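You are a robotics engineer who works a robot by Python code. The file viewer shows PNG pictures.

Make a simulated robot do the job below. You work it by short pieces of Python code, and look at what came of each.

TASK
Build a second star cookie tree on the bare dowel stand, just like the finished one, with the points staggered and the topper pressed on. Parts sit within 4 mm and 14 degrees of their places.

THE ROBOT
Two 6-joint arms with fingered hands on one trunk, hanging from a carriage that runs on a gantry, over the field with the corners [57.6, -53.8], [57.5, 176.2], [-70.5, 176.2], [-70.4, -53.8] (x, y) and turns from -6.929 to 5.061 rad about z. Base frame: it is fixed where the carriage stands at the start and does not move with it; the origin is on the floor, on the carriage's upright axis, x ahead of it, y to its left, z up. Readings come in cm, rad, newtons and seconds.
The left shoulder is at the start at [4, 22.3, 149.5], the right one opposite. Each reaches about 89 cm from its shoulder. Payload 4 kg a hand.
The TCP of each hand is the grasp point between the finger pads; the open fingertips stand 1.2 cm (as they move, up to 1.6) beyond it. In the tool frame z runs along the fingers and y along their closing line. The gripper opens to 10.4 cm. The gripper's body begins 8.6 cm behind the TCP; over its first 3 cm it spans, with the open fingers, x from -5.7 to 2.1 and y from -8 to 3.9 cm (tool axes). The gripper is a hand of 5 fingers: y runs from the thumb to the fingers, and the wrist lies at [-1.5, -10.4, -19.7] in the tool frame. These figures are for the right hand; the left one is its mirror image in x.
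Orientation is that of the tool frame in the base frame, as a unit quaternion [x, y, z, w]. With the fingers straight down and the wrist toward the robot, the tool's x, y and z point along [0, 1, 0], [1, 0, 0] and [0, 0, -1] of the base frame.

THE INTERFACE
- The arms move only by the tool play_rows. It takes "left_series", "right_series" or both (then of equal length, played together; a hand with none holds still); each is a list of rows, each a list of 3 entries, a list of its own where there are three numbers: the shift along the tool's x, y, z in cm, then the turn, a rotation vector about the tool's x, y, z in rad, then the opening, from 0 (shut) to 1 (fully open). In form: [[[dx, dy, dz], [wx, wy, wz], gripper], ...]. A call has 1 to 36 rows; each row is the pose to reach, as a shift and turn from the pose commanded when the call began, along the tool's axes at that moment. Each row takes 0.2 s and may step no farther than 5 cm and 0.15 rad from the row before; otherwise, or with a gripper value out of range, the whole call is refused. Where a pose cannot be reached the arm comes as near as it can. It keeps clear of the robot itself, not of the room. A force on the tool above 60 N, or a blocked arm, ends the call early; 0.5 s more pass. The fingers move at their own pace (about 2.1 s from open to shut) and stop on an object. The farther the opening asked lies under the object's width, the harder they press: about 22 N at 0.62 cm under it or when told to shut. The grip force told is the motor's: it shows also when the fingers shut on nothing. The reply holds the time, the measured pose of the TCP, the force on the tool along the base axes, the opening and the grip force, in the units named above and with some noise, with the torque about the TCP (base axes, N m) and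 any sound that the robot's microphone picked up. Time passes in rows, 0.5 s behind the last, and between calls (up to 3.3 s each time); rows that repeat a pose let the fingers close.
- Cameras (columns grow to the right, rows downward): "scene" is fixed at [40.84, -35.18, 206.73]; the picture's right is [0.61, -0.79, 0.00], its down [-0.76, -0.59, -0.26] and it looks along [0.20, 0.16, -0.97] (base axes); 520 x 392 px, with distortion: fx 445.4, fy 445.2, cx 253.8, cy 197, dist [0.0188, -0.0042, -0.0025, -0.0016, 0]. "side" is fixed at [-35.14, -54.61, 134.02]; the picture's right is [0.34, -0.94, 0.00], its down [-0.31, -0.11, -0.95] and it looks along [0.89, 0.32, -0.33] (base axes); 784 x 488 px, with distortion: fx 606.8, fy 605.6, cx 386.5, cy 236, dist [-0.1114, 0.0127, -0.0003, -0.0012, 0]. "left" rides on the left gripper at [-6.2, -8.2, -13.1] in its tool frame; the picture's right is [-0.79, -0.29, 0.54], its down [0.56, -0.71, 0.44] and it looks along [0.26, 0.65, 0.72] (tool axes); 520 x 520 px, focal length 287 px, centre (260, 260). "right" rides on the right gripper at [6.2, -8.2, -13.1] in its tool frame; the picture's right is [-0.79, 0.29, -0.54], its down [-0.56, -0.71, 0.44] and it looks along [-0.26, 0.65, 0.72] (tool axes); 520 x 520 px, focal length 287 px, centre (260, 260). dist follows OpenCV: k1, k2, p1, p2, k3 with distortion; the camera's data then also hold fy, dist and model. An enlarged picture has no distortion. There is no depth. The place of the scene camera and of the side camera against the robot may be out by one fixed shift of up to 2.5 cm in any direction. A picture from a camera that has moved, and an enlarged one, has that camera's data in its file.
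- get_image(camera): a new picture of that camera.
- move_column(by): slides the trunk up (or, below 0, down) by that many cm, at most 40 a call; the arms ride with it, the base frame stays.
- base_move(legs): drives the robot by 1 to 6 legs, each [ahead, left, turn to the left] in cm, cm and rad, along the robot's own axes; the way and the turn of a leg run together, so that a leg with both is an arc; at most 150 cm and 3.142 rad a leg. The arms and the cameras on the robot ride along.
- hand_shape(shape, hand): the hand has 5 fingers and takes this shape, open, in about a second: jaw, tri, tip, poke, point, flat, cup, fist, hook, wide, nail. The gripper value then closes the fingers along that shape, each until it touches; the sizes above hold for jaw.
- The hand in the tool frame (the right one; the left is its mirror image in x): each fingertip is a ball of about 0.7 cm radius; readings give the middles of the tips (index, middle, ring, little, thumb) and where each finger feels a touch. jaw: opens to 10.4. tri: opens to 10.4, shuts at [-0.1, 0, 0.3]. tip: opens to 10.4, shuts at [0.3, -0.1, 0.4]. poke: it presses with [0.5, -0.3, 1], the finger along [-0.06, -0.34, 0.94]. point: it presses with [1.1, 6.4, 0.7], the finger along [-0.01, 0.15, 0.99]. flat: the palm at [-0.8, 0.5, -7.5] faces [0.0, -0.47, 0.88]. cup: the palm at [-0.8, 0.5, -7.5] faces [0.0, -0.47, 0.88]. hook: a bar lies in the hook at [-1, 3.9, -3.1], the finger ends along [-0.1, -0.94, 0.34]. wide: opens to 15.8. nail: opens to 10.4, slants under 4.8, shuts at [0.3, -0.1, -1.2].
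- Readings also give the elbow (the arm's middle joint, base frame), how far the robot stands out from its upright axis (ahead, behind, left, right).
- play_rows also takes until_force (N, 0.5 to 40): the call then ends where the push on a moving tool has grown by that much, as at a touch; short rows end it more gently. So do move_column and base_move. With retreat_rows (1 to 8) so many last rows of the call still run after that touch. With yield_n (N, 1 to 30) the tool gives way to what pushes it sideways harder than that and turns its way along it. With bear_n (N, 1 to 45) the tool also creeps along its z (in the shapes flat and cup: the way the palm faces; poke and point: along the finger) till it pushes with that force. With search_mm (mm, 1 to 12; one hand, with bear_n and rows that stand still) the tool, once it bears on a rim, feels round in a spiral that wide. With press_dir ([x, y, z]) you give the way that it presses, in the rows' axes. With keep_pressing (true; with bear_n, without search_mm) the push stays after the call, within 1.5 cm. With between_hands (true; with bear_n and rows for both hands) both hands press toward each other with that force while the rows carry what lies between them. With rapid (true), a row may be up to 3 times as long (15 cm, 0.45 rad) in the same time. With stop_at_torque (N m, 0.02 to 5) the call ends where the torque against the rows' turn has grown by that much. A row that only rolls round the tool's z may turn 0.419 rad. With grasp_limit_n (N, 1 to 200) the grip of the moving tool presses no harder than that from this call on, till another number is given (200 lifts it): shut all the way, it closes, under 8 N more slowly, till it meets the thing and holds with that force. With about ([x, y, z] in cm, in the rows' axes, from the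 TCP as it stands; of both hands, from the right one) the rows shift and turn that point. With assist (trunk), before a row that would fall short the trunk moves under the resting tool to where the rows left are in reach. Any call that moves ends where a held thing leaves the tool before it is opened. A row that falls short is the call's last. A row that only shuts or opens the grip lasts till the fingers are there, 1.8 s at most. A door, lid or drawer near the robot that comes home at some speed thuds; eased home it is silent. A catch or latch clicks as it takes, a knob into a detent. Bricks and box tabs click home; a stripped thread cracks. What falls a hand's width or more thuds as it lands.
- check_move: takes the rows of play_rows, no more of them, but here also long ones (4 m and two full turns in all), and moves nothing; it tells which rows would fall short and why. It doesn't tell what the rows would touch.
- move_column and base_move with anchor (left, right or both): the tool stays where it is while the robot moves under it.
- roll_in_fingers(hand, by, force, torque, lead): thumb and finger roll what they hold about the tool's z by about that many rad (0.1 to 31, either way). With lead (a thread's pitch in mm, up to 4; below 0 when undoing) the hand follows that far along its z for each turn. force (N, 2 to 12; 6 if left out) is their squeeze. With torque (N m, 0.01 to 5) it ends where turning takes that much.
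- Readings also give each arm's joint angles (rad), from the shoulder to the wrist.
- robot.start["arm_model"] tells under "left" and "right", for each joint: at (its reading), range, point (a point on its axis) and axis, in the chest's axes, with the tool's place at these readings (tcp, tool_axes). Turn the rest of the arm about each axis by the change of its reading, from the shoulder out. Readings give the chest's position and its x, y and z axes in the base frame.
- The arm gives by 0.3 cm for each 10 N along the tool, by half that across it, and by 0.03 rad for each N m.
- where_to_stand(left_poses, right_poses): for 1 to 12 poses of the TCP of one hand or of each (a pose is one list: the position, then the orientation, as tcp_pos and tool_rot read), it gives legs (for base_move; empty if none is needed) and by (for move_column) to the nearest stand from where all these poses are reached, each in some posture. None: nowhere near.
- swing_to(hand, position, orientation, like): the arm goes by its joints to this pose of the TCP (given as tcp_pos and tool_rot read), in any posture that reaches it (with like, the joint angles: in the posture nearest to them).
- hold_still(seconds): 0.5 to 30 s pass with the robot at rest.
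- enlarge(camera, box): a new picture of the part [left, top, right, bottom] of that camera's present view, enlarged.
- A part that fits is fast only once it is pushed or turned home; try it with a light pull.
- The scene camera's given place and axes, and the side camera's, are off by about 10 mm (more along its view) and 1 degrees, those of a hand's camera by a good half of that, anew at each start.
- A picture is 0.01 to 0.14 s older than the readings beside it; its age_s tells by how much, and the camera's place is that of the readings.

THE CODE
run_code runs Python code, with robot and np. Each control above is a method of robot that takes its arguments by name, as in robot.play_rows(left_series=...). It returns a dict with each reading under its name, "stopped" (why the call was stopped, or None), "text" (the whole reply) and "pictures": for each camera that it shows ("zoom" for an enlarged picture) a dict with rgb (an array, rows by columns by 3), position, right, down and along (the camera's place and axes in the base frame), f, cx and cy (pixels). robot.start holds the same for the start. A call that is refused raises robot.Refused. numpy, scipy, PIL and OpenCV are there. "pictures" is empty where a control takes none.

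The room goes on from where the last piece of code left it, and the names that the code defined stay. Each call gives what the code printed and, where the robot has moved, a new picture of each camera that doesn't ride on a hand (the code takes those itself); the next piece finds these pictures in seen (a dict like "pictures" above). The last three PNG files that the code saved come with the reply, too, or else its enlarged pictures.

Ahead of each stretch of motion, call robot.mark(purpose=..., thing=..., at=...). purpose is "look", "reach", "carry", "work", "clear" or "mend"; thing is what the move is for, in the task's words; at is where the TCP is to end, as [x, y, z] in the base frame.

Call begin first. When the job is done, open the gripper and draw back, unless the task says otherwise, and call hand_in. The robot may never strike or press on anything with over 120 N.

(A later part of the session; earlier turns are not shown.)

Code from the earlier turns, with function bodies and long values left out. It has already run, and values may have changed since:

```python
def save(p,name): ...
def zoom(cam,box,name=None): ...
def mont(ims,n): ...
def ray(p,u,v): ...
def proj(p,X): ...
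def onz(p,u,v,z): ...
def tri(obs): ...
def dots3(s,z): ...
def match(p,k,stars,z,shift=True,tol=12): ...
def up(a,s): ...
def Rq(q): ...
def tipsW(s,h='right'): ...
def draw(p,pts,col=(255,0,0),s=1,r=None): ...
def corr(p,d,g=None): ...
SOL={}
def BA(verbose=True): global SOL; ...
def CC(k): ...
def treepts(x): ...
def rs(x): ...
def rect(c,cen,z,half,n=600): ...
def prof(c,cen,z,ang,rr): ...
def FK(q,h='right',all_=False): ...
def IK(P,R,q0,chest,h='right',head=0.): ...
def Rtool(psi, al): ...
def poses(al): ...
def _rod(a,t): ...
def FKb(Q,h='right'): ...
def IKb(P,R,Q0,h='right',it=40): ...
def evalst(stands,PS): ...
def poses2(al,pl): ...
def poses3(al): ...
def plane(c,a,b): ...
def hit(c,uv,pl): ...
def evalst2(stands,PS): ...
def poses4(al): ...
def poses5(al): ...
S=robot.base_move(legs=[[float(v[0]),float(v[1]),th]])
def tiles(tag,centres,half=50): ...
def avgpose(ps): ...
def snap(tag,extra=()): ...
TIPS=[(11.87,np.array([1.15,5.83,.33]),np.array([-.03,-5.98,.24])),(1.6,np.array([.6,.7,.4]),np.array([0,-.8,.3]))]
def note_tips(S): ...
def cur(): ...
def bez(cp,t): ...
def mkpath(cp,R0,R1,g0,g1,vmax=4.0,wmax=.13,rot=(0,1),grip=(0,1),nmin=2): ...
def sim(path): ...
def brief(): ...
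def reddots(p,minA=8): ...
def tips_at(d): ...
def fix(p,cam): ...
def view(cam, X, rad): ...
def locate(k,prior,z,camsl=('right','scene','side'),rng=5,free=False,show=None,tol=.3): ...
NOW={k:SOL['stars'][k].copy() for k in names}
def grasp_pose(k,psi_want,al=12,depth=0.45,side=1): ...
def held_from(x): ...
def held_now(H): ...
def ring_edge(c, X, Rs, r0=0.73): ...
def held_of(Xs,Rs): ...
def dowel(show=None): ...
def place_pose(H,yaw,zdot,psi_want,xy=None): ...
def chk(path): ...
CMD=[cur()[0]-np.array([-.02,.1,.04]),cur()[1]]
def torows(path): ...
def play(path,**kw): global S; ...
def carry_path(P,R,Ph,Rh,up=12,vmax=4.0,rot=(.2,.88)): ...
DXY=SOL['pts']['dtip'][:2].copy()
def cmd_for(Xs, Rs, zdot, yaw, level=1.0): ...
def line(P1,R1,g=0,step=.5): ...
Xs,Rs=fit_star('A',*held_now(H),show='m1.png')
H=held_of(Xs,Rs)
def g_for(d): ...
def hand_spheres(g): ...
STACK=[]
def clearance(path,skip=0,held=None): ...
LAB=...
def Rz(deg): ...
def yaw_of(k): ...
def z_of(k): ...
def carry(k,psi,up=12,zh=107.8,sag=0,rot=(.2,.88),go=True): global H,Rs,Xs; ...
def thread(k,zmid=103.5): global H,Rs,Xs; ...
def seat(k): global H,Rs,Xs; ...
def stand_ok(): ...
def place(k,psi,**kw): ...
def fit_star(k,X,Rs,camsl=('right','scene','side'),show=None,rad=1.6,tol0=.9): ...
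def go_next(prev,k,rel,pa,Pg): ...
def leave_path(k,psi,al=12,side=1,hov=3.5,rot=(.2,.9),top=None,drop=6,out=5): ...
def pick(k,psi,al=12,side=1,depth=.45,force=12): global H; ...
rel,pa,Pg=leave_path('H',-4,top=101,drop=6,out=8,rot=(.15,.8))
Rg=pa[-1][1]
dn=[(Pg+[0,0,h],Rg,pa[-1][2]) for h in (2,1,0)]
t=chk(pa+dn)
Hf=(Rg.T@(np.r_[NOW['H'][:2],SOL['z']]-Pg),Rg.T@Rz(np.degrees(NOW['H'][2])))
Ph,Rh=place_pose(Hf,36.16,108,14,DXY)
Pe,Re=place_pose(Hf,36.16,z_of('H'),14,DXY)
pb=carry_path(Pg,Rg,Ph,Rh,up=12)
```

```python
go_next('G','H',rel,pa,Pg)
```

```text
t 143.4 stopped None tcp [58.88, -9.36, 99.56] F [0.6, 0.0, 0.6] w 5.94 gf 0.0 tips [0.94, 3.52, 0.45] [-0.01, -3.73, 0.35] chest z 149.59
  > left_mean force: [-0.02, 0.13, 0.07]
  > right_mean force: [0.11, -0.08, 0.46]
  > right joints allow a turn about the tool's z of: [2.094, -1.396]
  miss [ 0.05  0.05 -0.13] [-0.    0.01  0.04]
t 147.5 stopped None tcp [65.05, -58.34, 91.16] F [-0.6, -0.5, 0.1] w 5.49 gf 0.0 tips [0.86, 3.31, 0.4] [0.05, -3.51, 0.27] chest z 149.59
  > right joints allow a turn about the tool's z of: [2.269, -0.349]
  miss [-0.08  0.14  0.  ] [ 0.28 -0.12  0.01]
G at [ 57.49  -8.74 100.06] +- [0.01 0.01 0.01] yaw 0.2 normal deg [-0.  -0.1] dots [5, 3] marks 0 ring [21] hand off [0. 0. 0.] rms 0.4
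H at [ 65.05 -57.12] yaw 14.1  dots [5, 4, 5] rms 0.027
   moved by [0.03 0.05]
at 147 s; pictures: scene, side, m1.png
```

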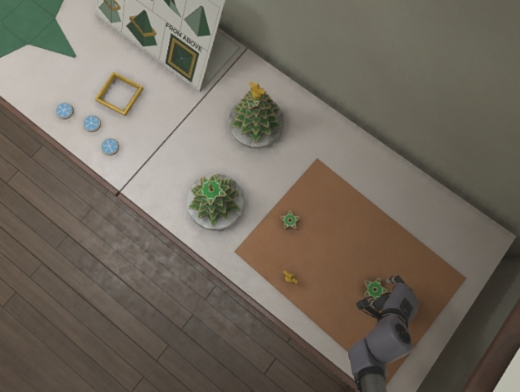

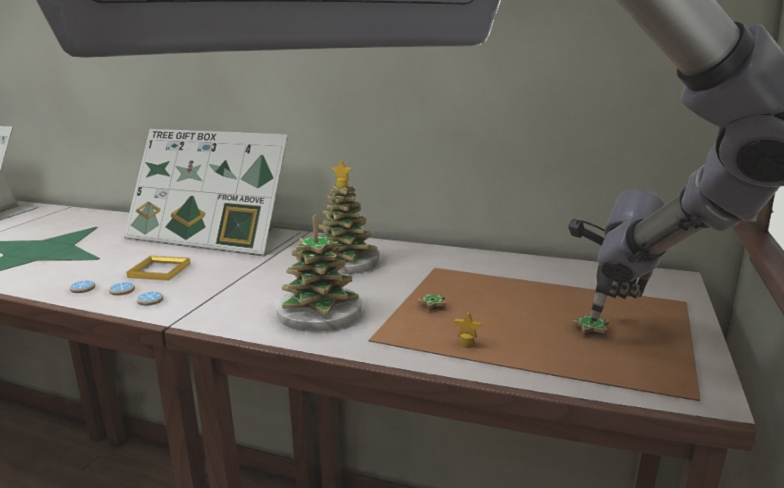

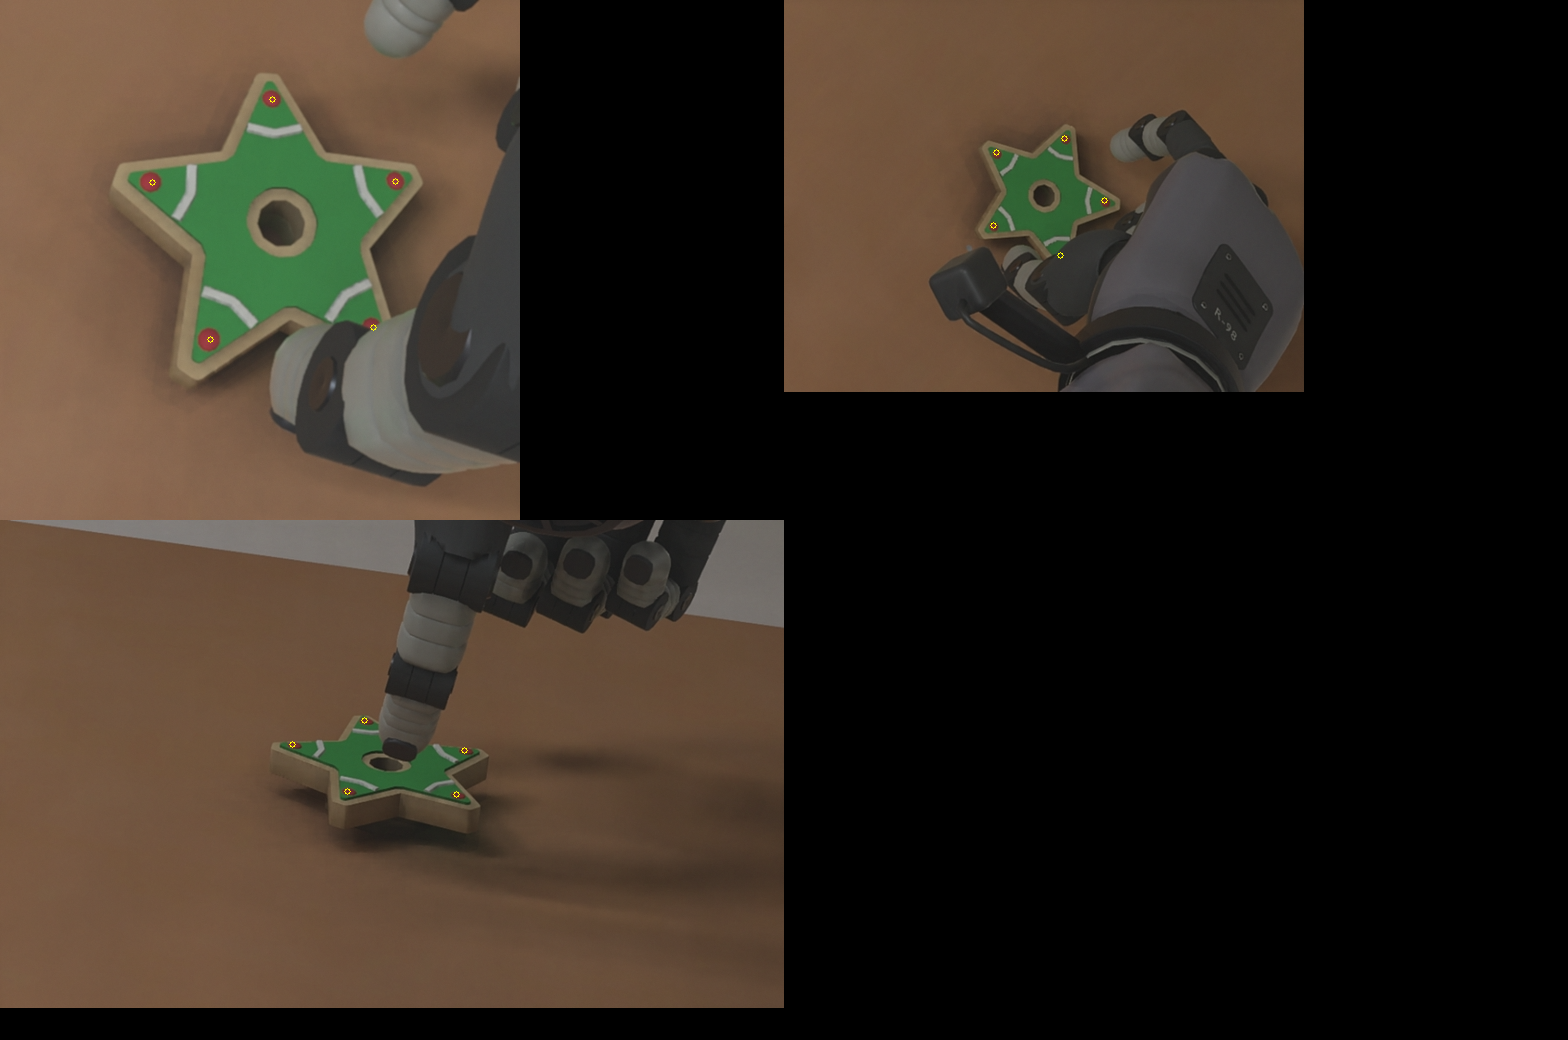

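```python
pick('H',-4,depth=.4)
place('H',14,up=12,sag=1.5,zh=108)
```

```text
t 149.3 stopped None tcp [65.18, -58.42, 87.6] F [-0.3, -0.4, 0.0] w 5.49 gf 0.1 tips [0.86, 3.31, 0.4] [0.05, -3.51, 0.27] chest z 149.59
  > right joints allow a turn about the tool's z of: [2.094, -0.349]
  miss [ 0.01  0.   -0.11] [ 0.12 -0.09 -0.09]
H at [ 65.01 -57.18] yaw 14.0  dots [4, 4, 5] rms 0.009
t 150.7 stopped None tcp [65.17, -58.43, 87.62] F [-0.5, 0.4, 1.0] w 3.19 gf 10.1 tips [0.7, 2.06, 0.4] [-0.09, -2.63, 0.27] chest z 149.59
  > left_mean force: [0.11, -0.25, 0.03]
  > right_mean force: [0.02, -0.27, 0.15]
  > right_touch: [[0.66, 1.55, 0.37], -, -, -, [0.01, -2.13, 0.34]]
  > right joints allow a turn about the tool's z of: [2.094, -0.349]
  miss [ 0.   -0.01 -0.06] [-0.   -0.13 -0.07]
  tips z [87.35 87.37] chord wanted 5.07 is 4.76
H at [ 64.97 -57.1   88.02] +- [0.01 0.01 0.01] yaw 13.7 normal deg [-0.3  0.6] dots [4, 4, 5] marks 0 ring [24, 24] hand off [ 0.03  0.01 -0.03] rms 0.3
rows 21 err 0.00 margin 0.27 sv 6.1 elbow y -72.7 max dq 0.14
clearance {'dowel': 1.2, 'model': 17.9, 'sill': 17.0, 'topper': 10.5, 'stack': 6.1}
every row is in reach
t 155.3 stopped None tcp [57.99, -9.97, 107.45] F [-0.1, -0.1, -0.8] w 3.3 gf 5.0 tips [0.7, 2.1, 0.38] [0.05, -2.61, 0.27] chest z 149.59
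  > right_touch: [[0.6, 1.64, 0.37], -, -, -, [0.01, -2.0, 0.27]]
  > right joints allow a turn about the tool's z of: [1.745, -3.491]
  miss [-0.14 -0.06 -0.1 ] [0.02 0.14 0.02]
H at [ 57.42  -8.81 107.78] +- [0.01 0.01 0.02] yaw 35.6 normal deg [-0.8 -0.3] dots [4, 2, 2] marks 15 ring [24, 5] hand off [ 0.06 -0.1   0.05] rms 0.4
dowel edges in side view [[-0.37, 0.39], [-0.37, 0.4], [-0.63, 0.65], [1.2, 1.2], [-1.2, -0.04]]
off axis [-0.02 -0.04] [ 1.28030354 -0.38285618 -0.0101421 ]
stand check [0.01 0.01 0.02 0.02 0.02 0.02 0.03]
t 157.9 stopped None tcp [58.07, -9.78, 103.2] F [0.2, 0.1, -0.2] w 3.34 gf 5.3 tips [0.7, 2.1, 0.38] [0.05, -2.61, 0.27] chest z 149.59
  > right_touch: [[0.6, 1.6, 0.37], -, -, -, [0.01, -2.04, 0.41]]
  > right joints allow a turn about the tool's z of: [2.094, -2.618]
  miss [0.05 0.15 0.03] [-0.21 -0.49 -0.13]
H at [ 57.43  -8.7  103.55] +- [0.01 0.01 0.02] yaw 36.1 normal deg [-0.6  0.4] dots [4, 3, 3] marks 15 ring [21, 5] hand off [-0.11 -0.11 -0.09] rms 0.6
off axis [-0.01  0.07] slip [-0.06 -0.08 -0.04]
t 159.2 stopped None tcp [58.24, -9.82, 101.4] F [-1.6, -0.1, 1.4] w 3.34 gf 4.9 tips [0.74, 1.97, 0.4] [0.05, -2.61, 0.27] chest z 149.59
  > right_touch: [[0.63, 1.63, 0.34], -, -, -, [0.02, -2.03, 0.3]]
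  > right joints allow a turn about the tool's z of: [1.92, -2.443]
  miss [0.2  0.14 0.06] [-0.09 -0.04 -0.03]
H at [ 57.5   -8.79 101.76] +- [0.01 0.01 0.02] yaw 36.3 normal deg [-0.  -0.3] dots [4, 3, 2] marks 14 ring [20, 1] hand off [0.02 0.03 0.07] rms 0.5
off axis [ 0.06 -0.03] above seat -0.01
dowel edges in side view [[-0.13, 0.4], [0.01, 0.4], [0.5, 1.2], [1.18, 1.2], [-1.2, -0.05]]
at 159 s; pictures: scene, side, m0.png, m1.png, m2.png
```

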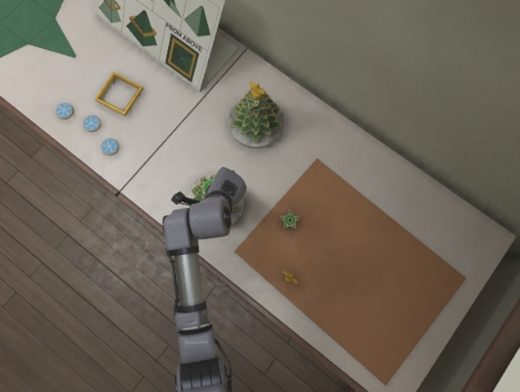

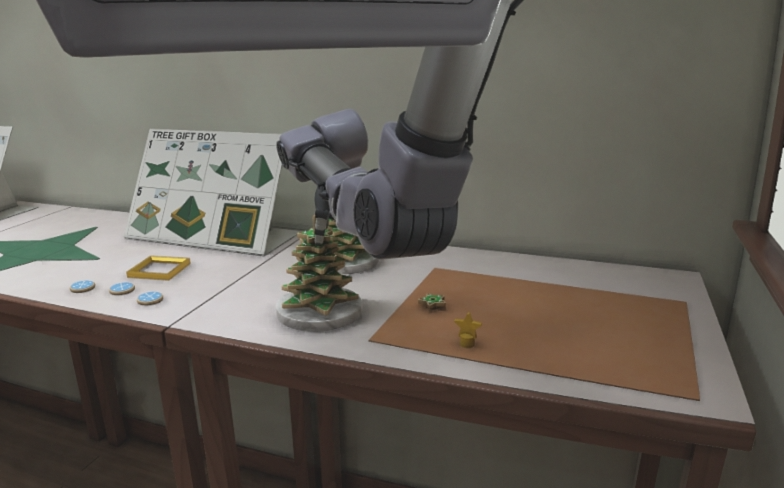

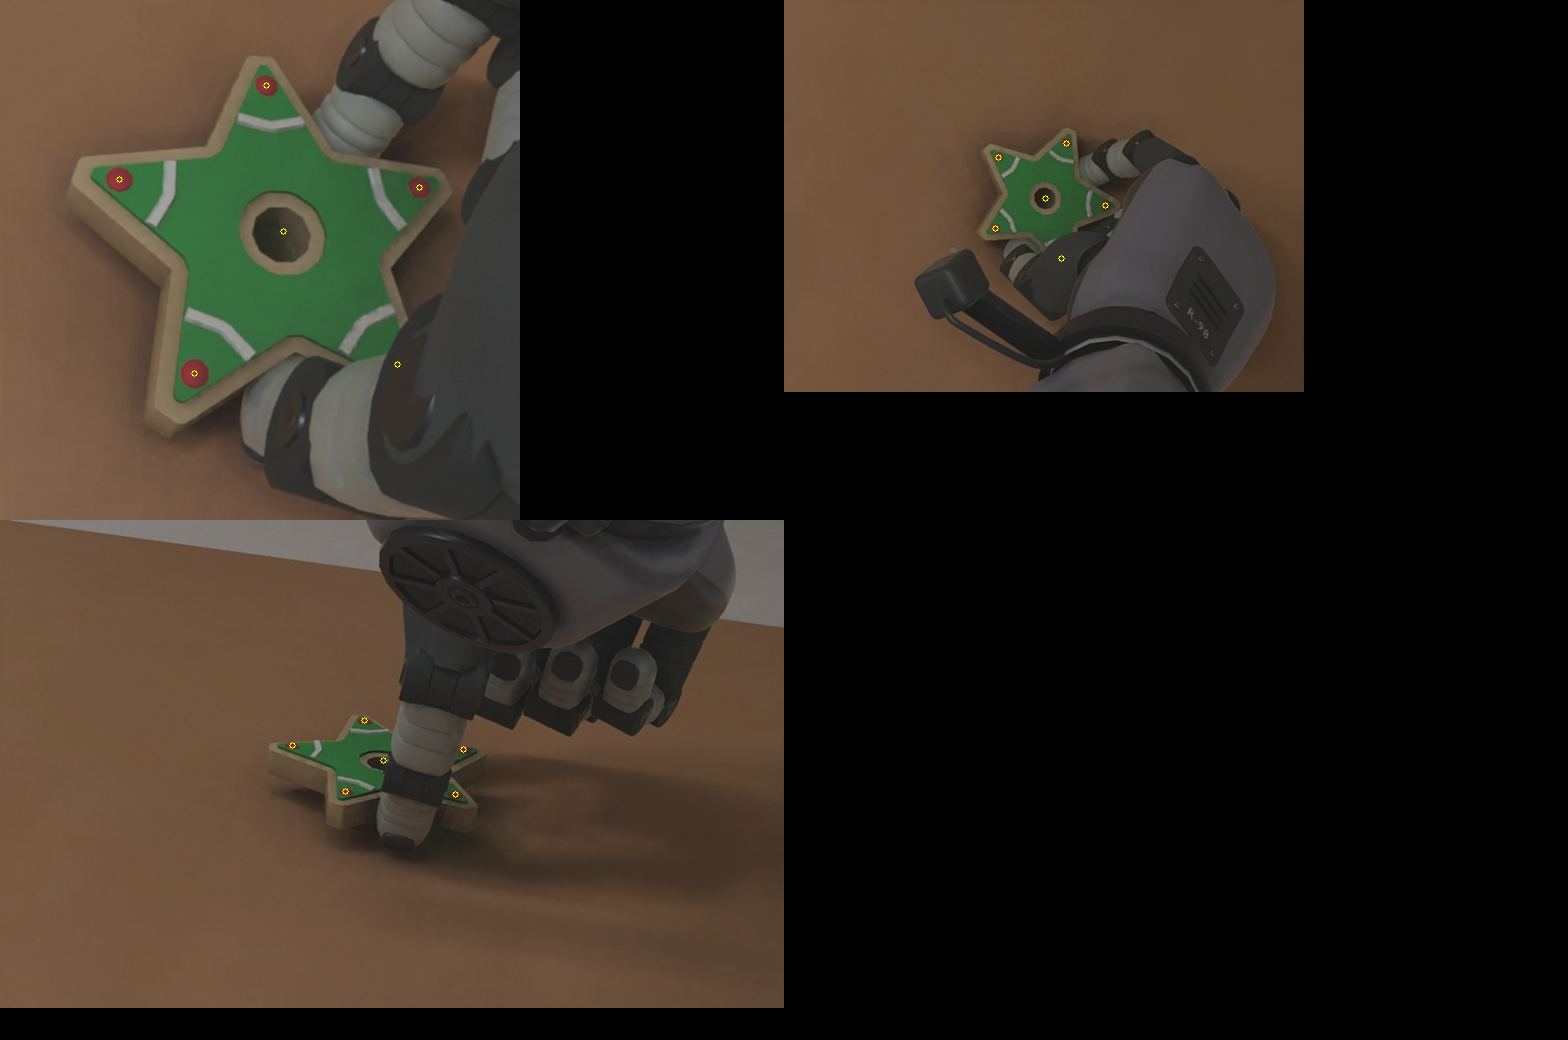

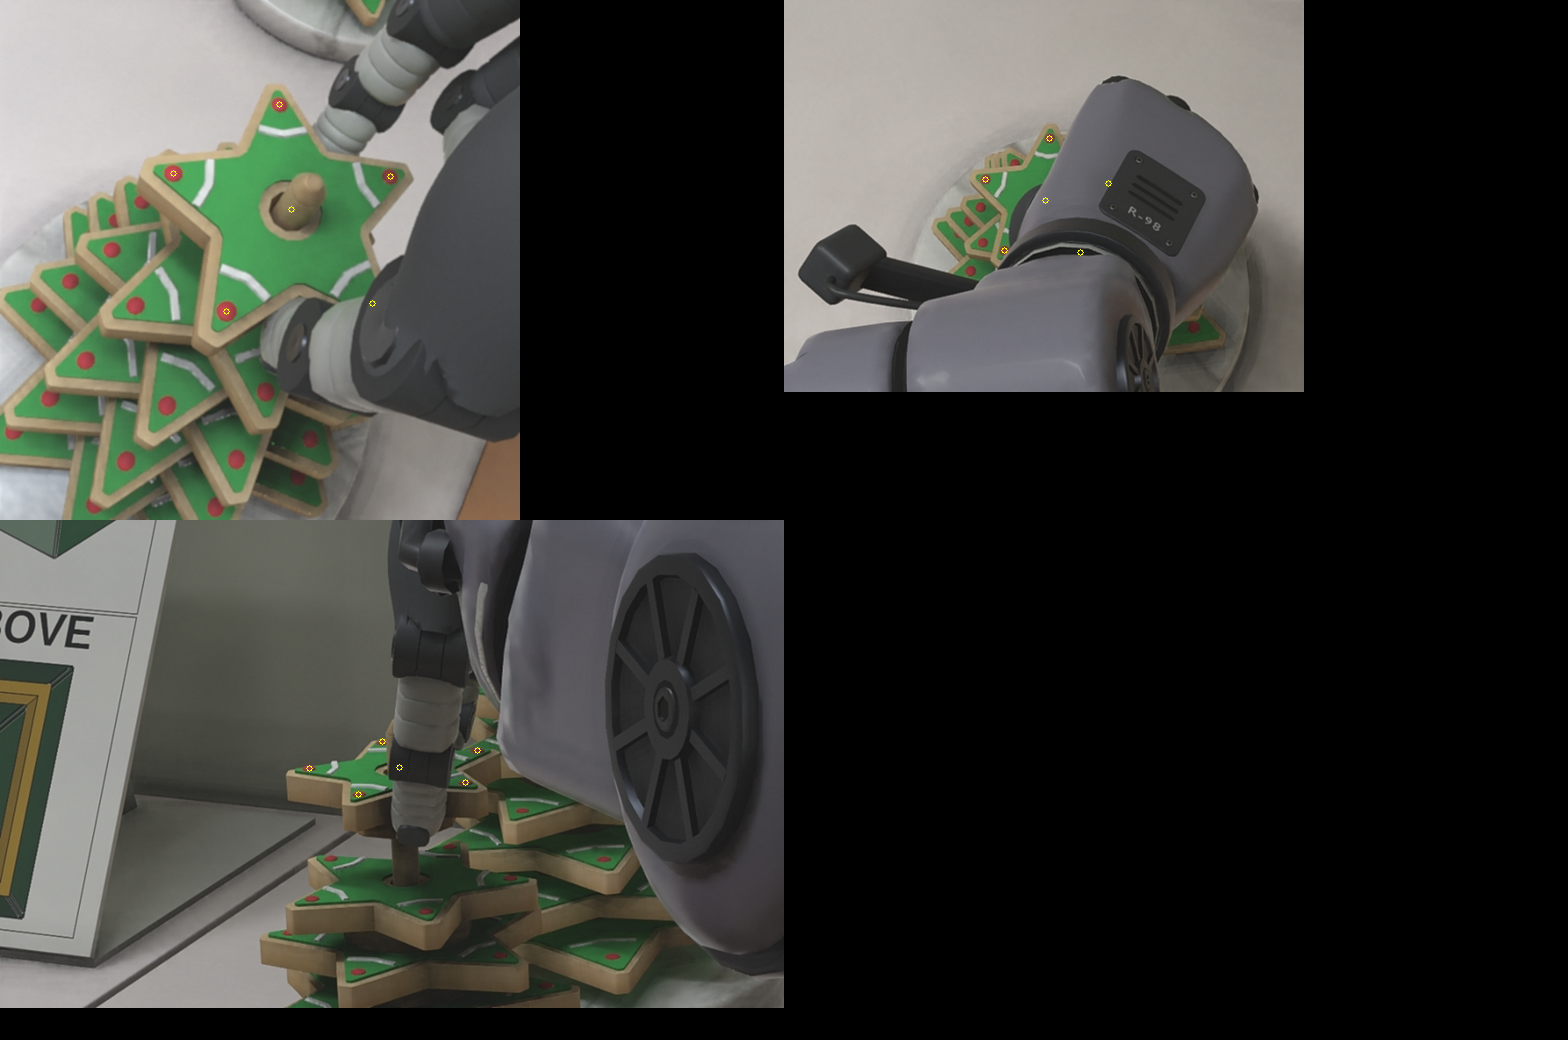

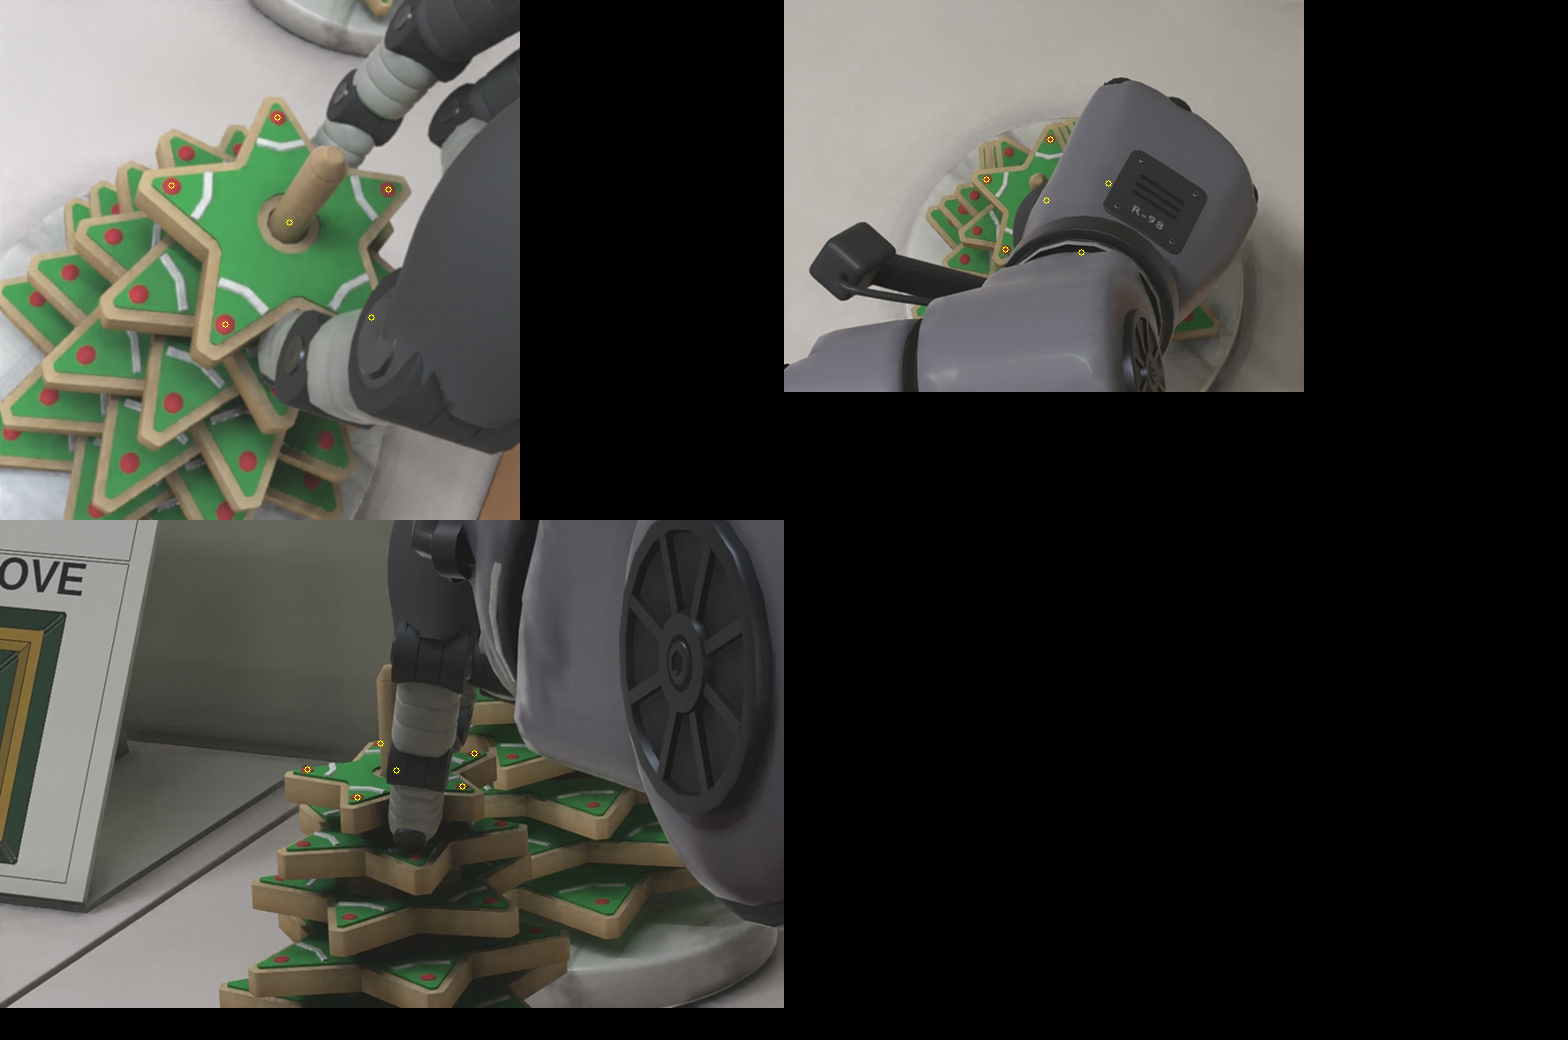

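```python
STACK.append('H')
rel,pa,Pg=leave_path('I',19,top=103,drop=7,out=6); Rg=pa[-1][1]; dn=[(Pg+[0,0,h],Rg,pa[-1][2]) for h in (2,1,0)]
sim(pa+dn); clearance(pa+dn,skip=2); t=chk(pa+dn); print(t); print(np.round([p[0] for p in pa],1)[:6])
```

```text
rows 13 err 0.00 margin 0.30 sv 9.5 elbow y -51.6 max dq 0.10
clearance {'dowel': 5.5, 'model': 17.5, 'sill': 41.4, 'topper': 7.2, 'stack': 3.4}
every row is in reach
[[ 58.1 -10.2 102.6]
 [ 58.6 -11.9 104.1]
 [ 59.7 -14.8 104.4]
 [ 61.1 -18.1 103.5]
 [ 62.6 -21.3 101.8]
 [ 64.1 -24.2  99.6]]
at 159 s; pictures: scene, side
```

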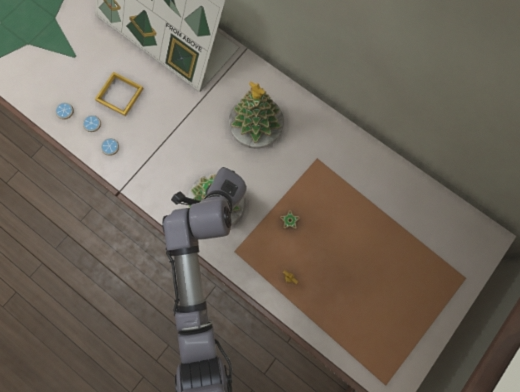

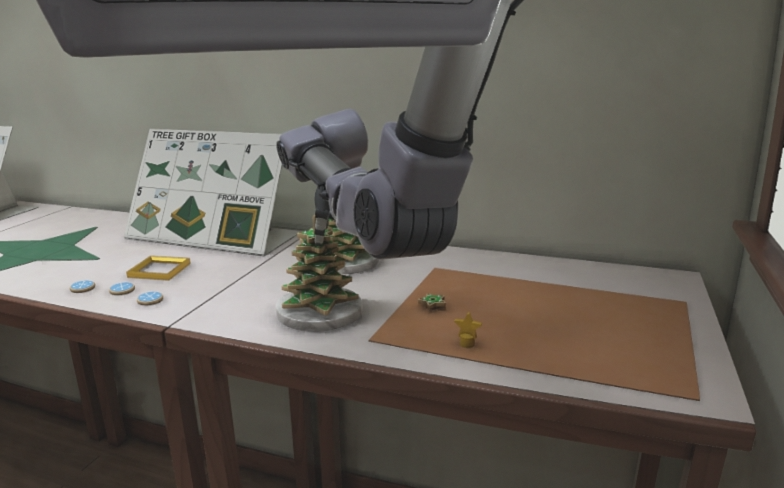

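```python
go_next('H','I',rel,pa,Pg)
```

```text
t 160.8 stopped None tcp [58.25, -9.85, 101.36] F [-0.8, -0.2, 0.2] w 5.0 gf 0.1 tips [0.7, 3.13, 0.36] [-0.15, -3.35, 0.26] chest z 149.59
  > left_mean force: [-0.08, 0.01, -0.08]
  > right_mean force: [-0.33, 0.25, 0.51]
  > right joints allow a turn about the tool's z of: [1.92, -2.443]
  miss [0.16 0.07 0.01] [-0.08  0.13 -0.  ]
t 163.1 stopped None tcp [66.54, -29.28, 91.03] F [-0.2, 0.3, 0.1] w 4.67 gf 0.0 tips [0.85, 3.0, 0.55] [0.04, -3.09, 0.29] chest z 149.59
  > right joints allow a turn about the tool's z of: [1.745, -1.571]
  miss [-0.05 -0.03 -0.14] [0.25 0.23 0.09]
H at [ 57.51  -8.79 101.78] +- [0.01 0.01 0.01] yaw 36.1 normal deg [-0.4 -0.2] dots [5, 4] marks 0 ring [21] hand off [-0.  0.  0.] rms 0.5
I at [ 66.   -28.27] yaw -35.2  dots [4, 3, 2] rms 0.017
   moved by [-0.02 -0.04]
at 163 s; pictures: scene, side, m1.png
```

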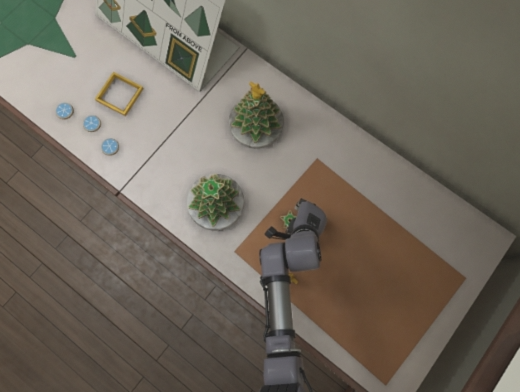

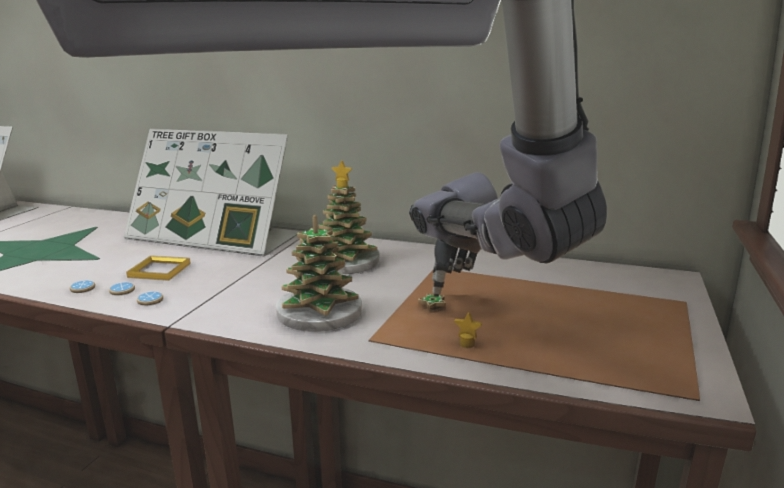

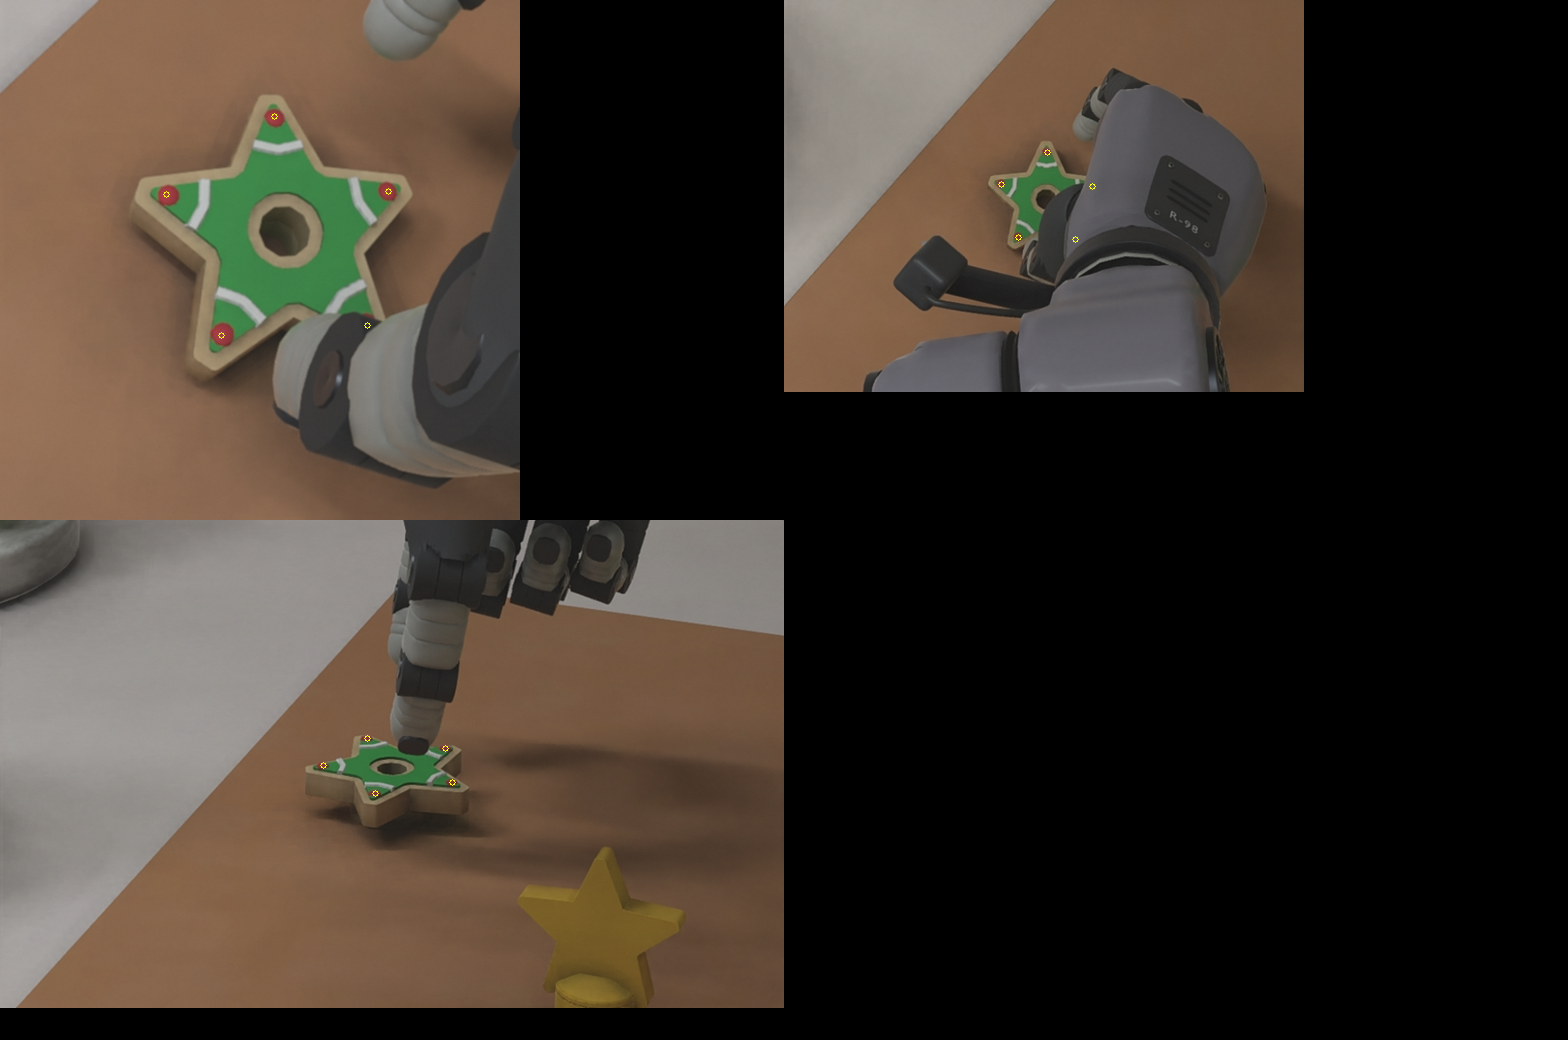

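```python
pick('I',19,depth=.4,force=9)
carry('I',50,up=18,sag=1,zh=108)
if stand_ok() and np.linalg.norm(Xs[:2]-DXY)<.35 and np.linalg.norm(Rs[:2,2])<.1 and not S['stopped']:
    print(thread('I',zmid=z_of('I')), 'above seat',round(Xs[2]-z_of('I'),2))
```

```text
t 165.0 stopped None tcp [66.5, -29.26, 87.77] F [-0.1, 0.7, -0.3] w 4.67 gf 0.0 tips [0.85, 3.0, 0.55] [0.04, -3.09, 0.29] chest z 149.59
  > right joints allow a turn about the tool's z of: [1.571, -1.222]
  miss [-0.06  0.04  0.04] [-0.32  0.05 -0.11]
I at [ 65.93 -28.22] yaw -35.2  dots [5, 3, 1] rms 0.019
t 166.5 stopped None tcp [66.5, -29.28, 87.76] F [-0.4, 0.5, -0.2] w 2.45 gf 3.2 tips [0.76, 1.74, 0.41] [-0.12, -2.33, 0.34] chest z 149.59
  > left_mean force: [0.04, 0.29, -0.04]
  > right_mean force: [0.09, -0.1, 0.11]
  > right_touch: [[0.62, 1.08, 0.38], -, -, -, [0.0, -1.71, 0.33]]
  > right joints allow a turn about the tool's z of: [1.571, -1.222]
  miss [-0.04  0.01  0.02] [-0.39  0.03 -0.08]
  tips z [87.49 87.43] chord wanted 4.48 is 4.16
I at [ 65.81 -28.33  88.02] +- [0.01 0.01 0.03] yaw 38.2 normal deg [-1.3  0.4] dots [4, 3, 2] marks 0 ring [24, 16] hand off [ 0.04 -0.01  0.09] rms 0.2
Traceback (most recent call last):
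  File "code61", line 2, in <module>
    pick('I',19,depth=.4,force=9)
    ~~~~^^^^^^^^^^^^^^^^^^^^^^^^^
  File "code55", line 11, in pick
    assert S['right_grasp_force']>.6*force and -.75<TIPS[-1][0]-ch<.3 and np.linalg.norm(Rs[:2,2])<.06
           ^^^^^^^^^^^^^^^^^^^^^^^^^^^^^^^^^^^^^^^^^^^^^^^^^^^^^^^^^^^^^^^^^^^^^^^^^^^^^^^^^^^^^^^^^^^
AssertionError
at 167 s; pictures: scene, side, m0.png
```

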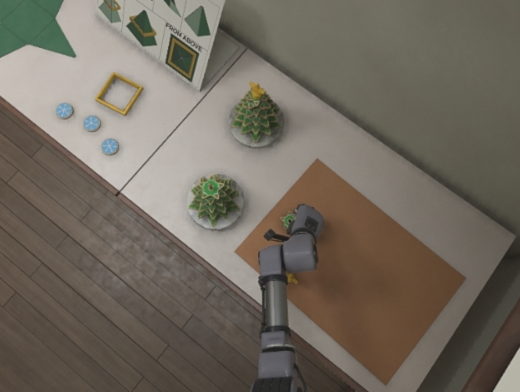

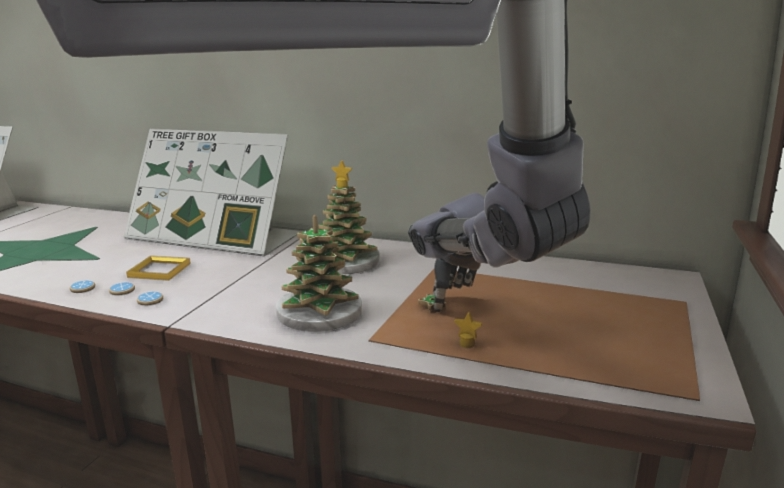

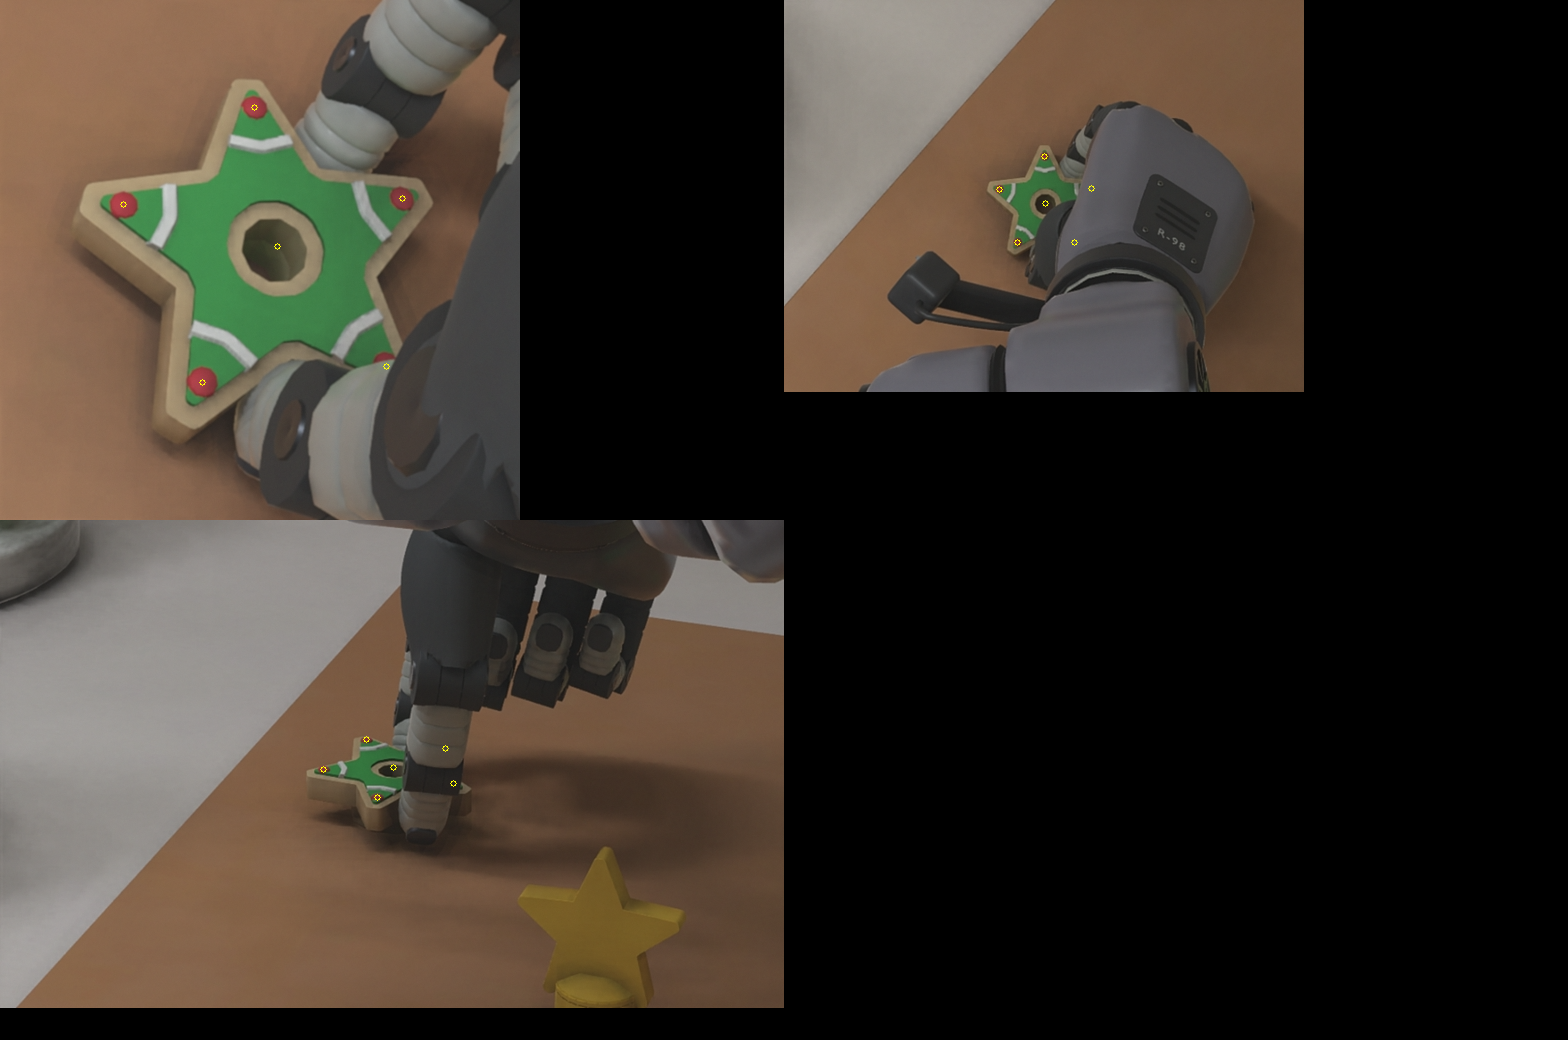

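```python
carry('I',50,up=18,sag=1,zh=108)
if stand_ok() and np.linalg.norm(Xs[:2]-DXY)<.35 and np.linalg.norm(Rs[:2,2])<.1 and not S['stopped']:
    print(thread('I',zmid=z_of('I')), 'above seat',round(Xs[2]-z_of('I'),2))
```

```text
rows 14 err 0.00 margin 0.45 sv 10.1 elbow y -52.2 max dq 0.11
clearance {'dowel': 1.2, 'model': 16.6, 'sill': 41.8, 'topper': 8.4, 'stack': 4.4}
every row is in reach
t 169.7 stopped None tcp [58.41, -9.31, 107.6] F [-0.3, -0.1, 0.3] w 2.51 gf 4.4 tips [0.76, 1.74, 0.41] [0.02, -2.44, 0.29] chest z 149.59
  > right_touch: [[0.56, 1.27, 0.37], -, -, -, [-0.01, -1.83, 0.29]]
  > right joints allow a turn about the tool's z of: [2.443, -1.92]
  miss [-0.13 -0.14 -0.1 ] [0.13 0.14 0.1 ]
I at [ 57.27  -8.71 107.93] +- [0.01 0.01 0.03] yaw -1.9 normal deg [1.3 0.4] dots [4, 2, 1] marks 15 ring [24, 13] hand off [-0.16 -0.04  0.02] rms 0.4
dowel edges in side view [[-0.37, 0.39], [-0.37, 0.39], [-1.09, 1.2], [1.19, 1.2], [-1.2, -0.06]]
off axis [-0.17  0.06] [ 1.25282831 -0.4385813  -0.03089613]
stand check [0.01 0.02 0.02 0.02 0.02 0.03 0.03]
t 172.4 stopped None tcp [58.6, -9.27, 103.3] F [-1.6, -0.7, 0.2] w 2.55 gf 4.2 tips [0.76, 1.74, 0.41] [0.02, -2.44, 0.29] chest z 149.59
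  > right_touch: [[0.67, 1.19, 0.4], -, -, -, [0.05, -1.85, 0.31]]
  > right joints allow a turn about the tool's z of: [2.269, -1.571]
  miss [-0.01  0.05  0.14] [ 0.19 -0.01 -0.18]
I at [ 57.52  -8.79 103.6 ] +- [0.01 0.01 0.03] yaw -0.6 normal deg [ 0.1 -0.8] dots [4, 2, 1] marks 15 ring [22, 13] hand off [-0.01 -0.05 -0.09] rms 0.7
off axis [ 0.07 -0.02] slip [-0.11  0.   -0.02]
True above seat 0.13
at 172 s; pictures: scene, side, m1.png
```

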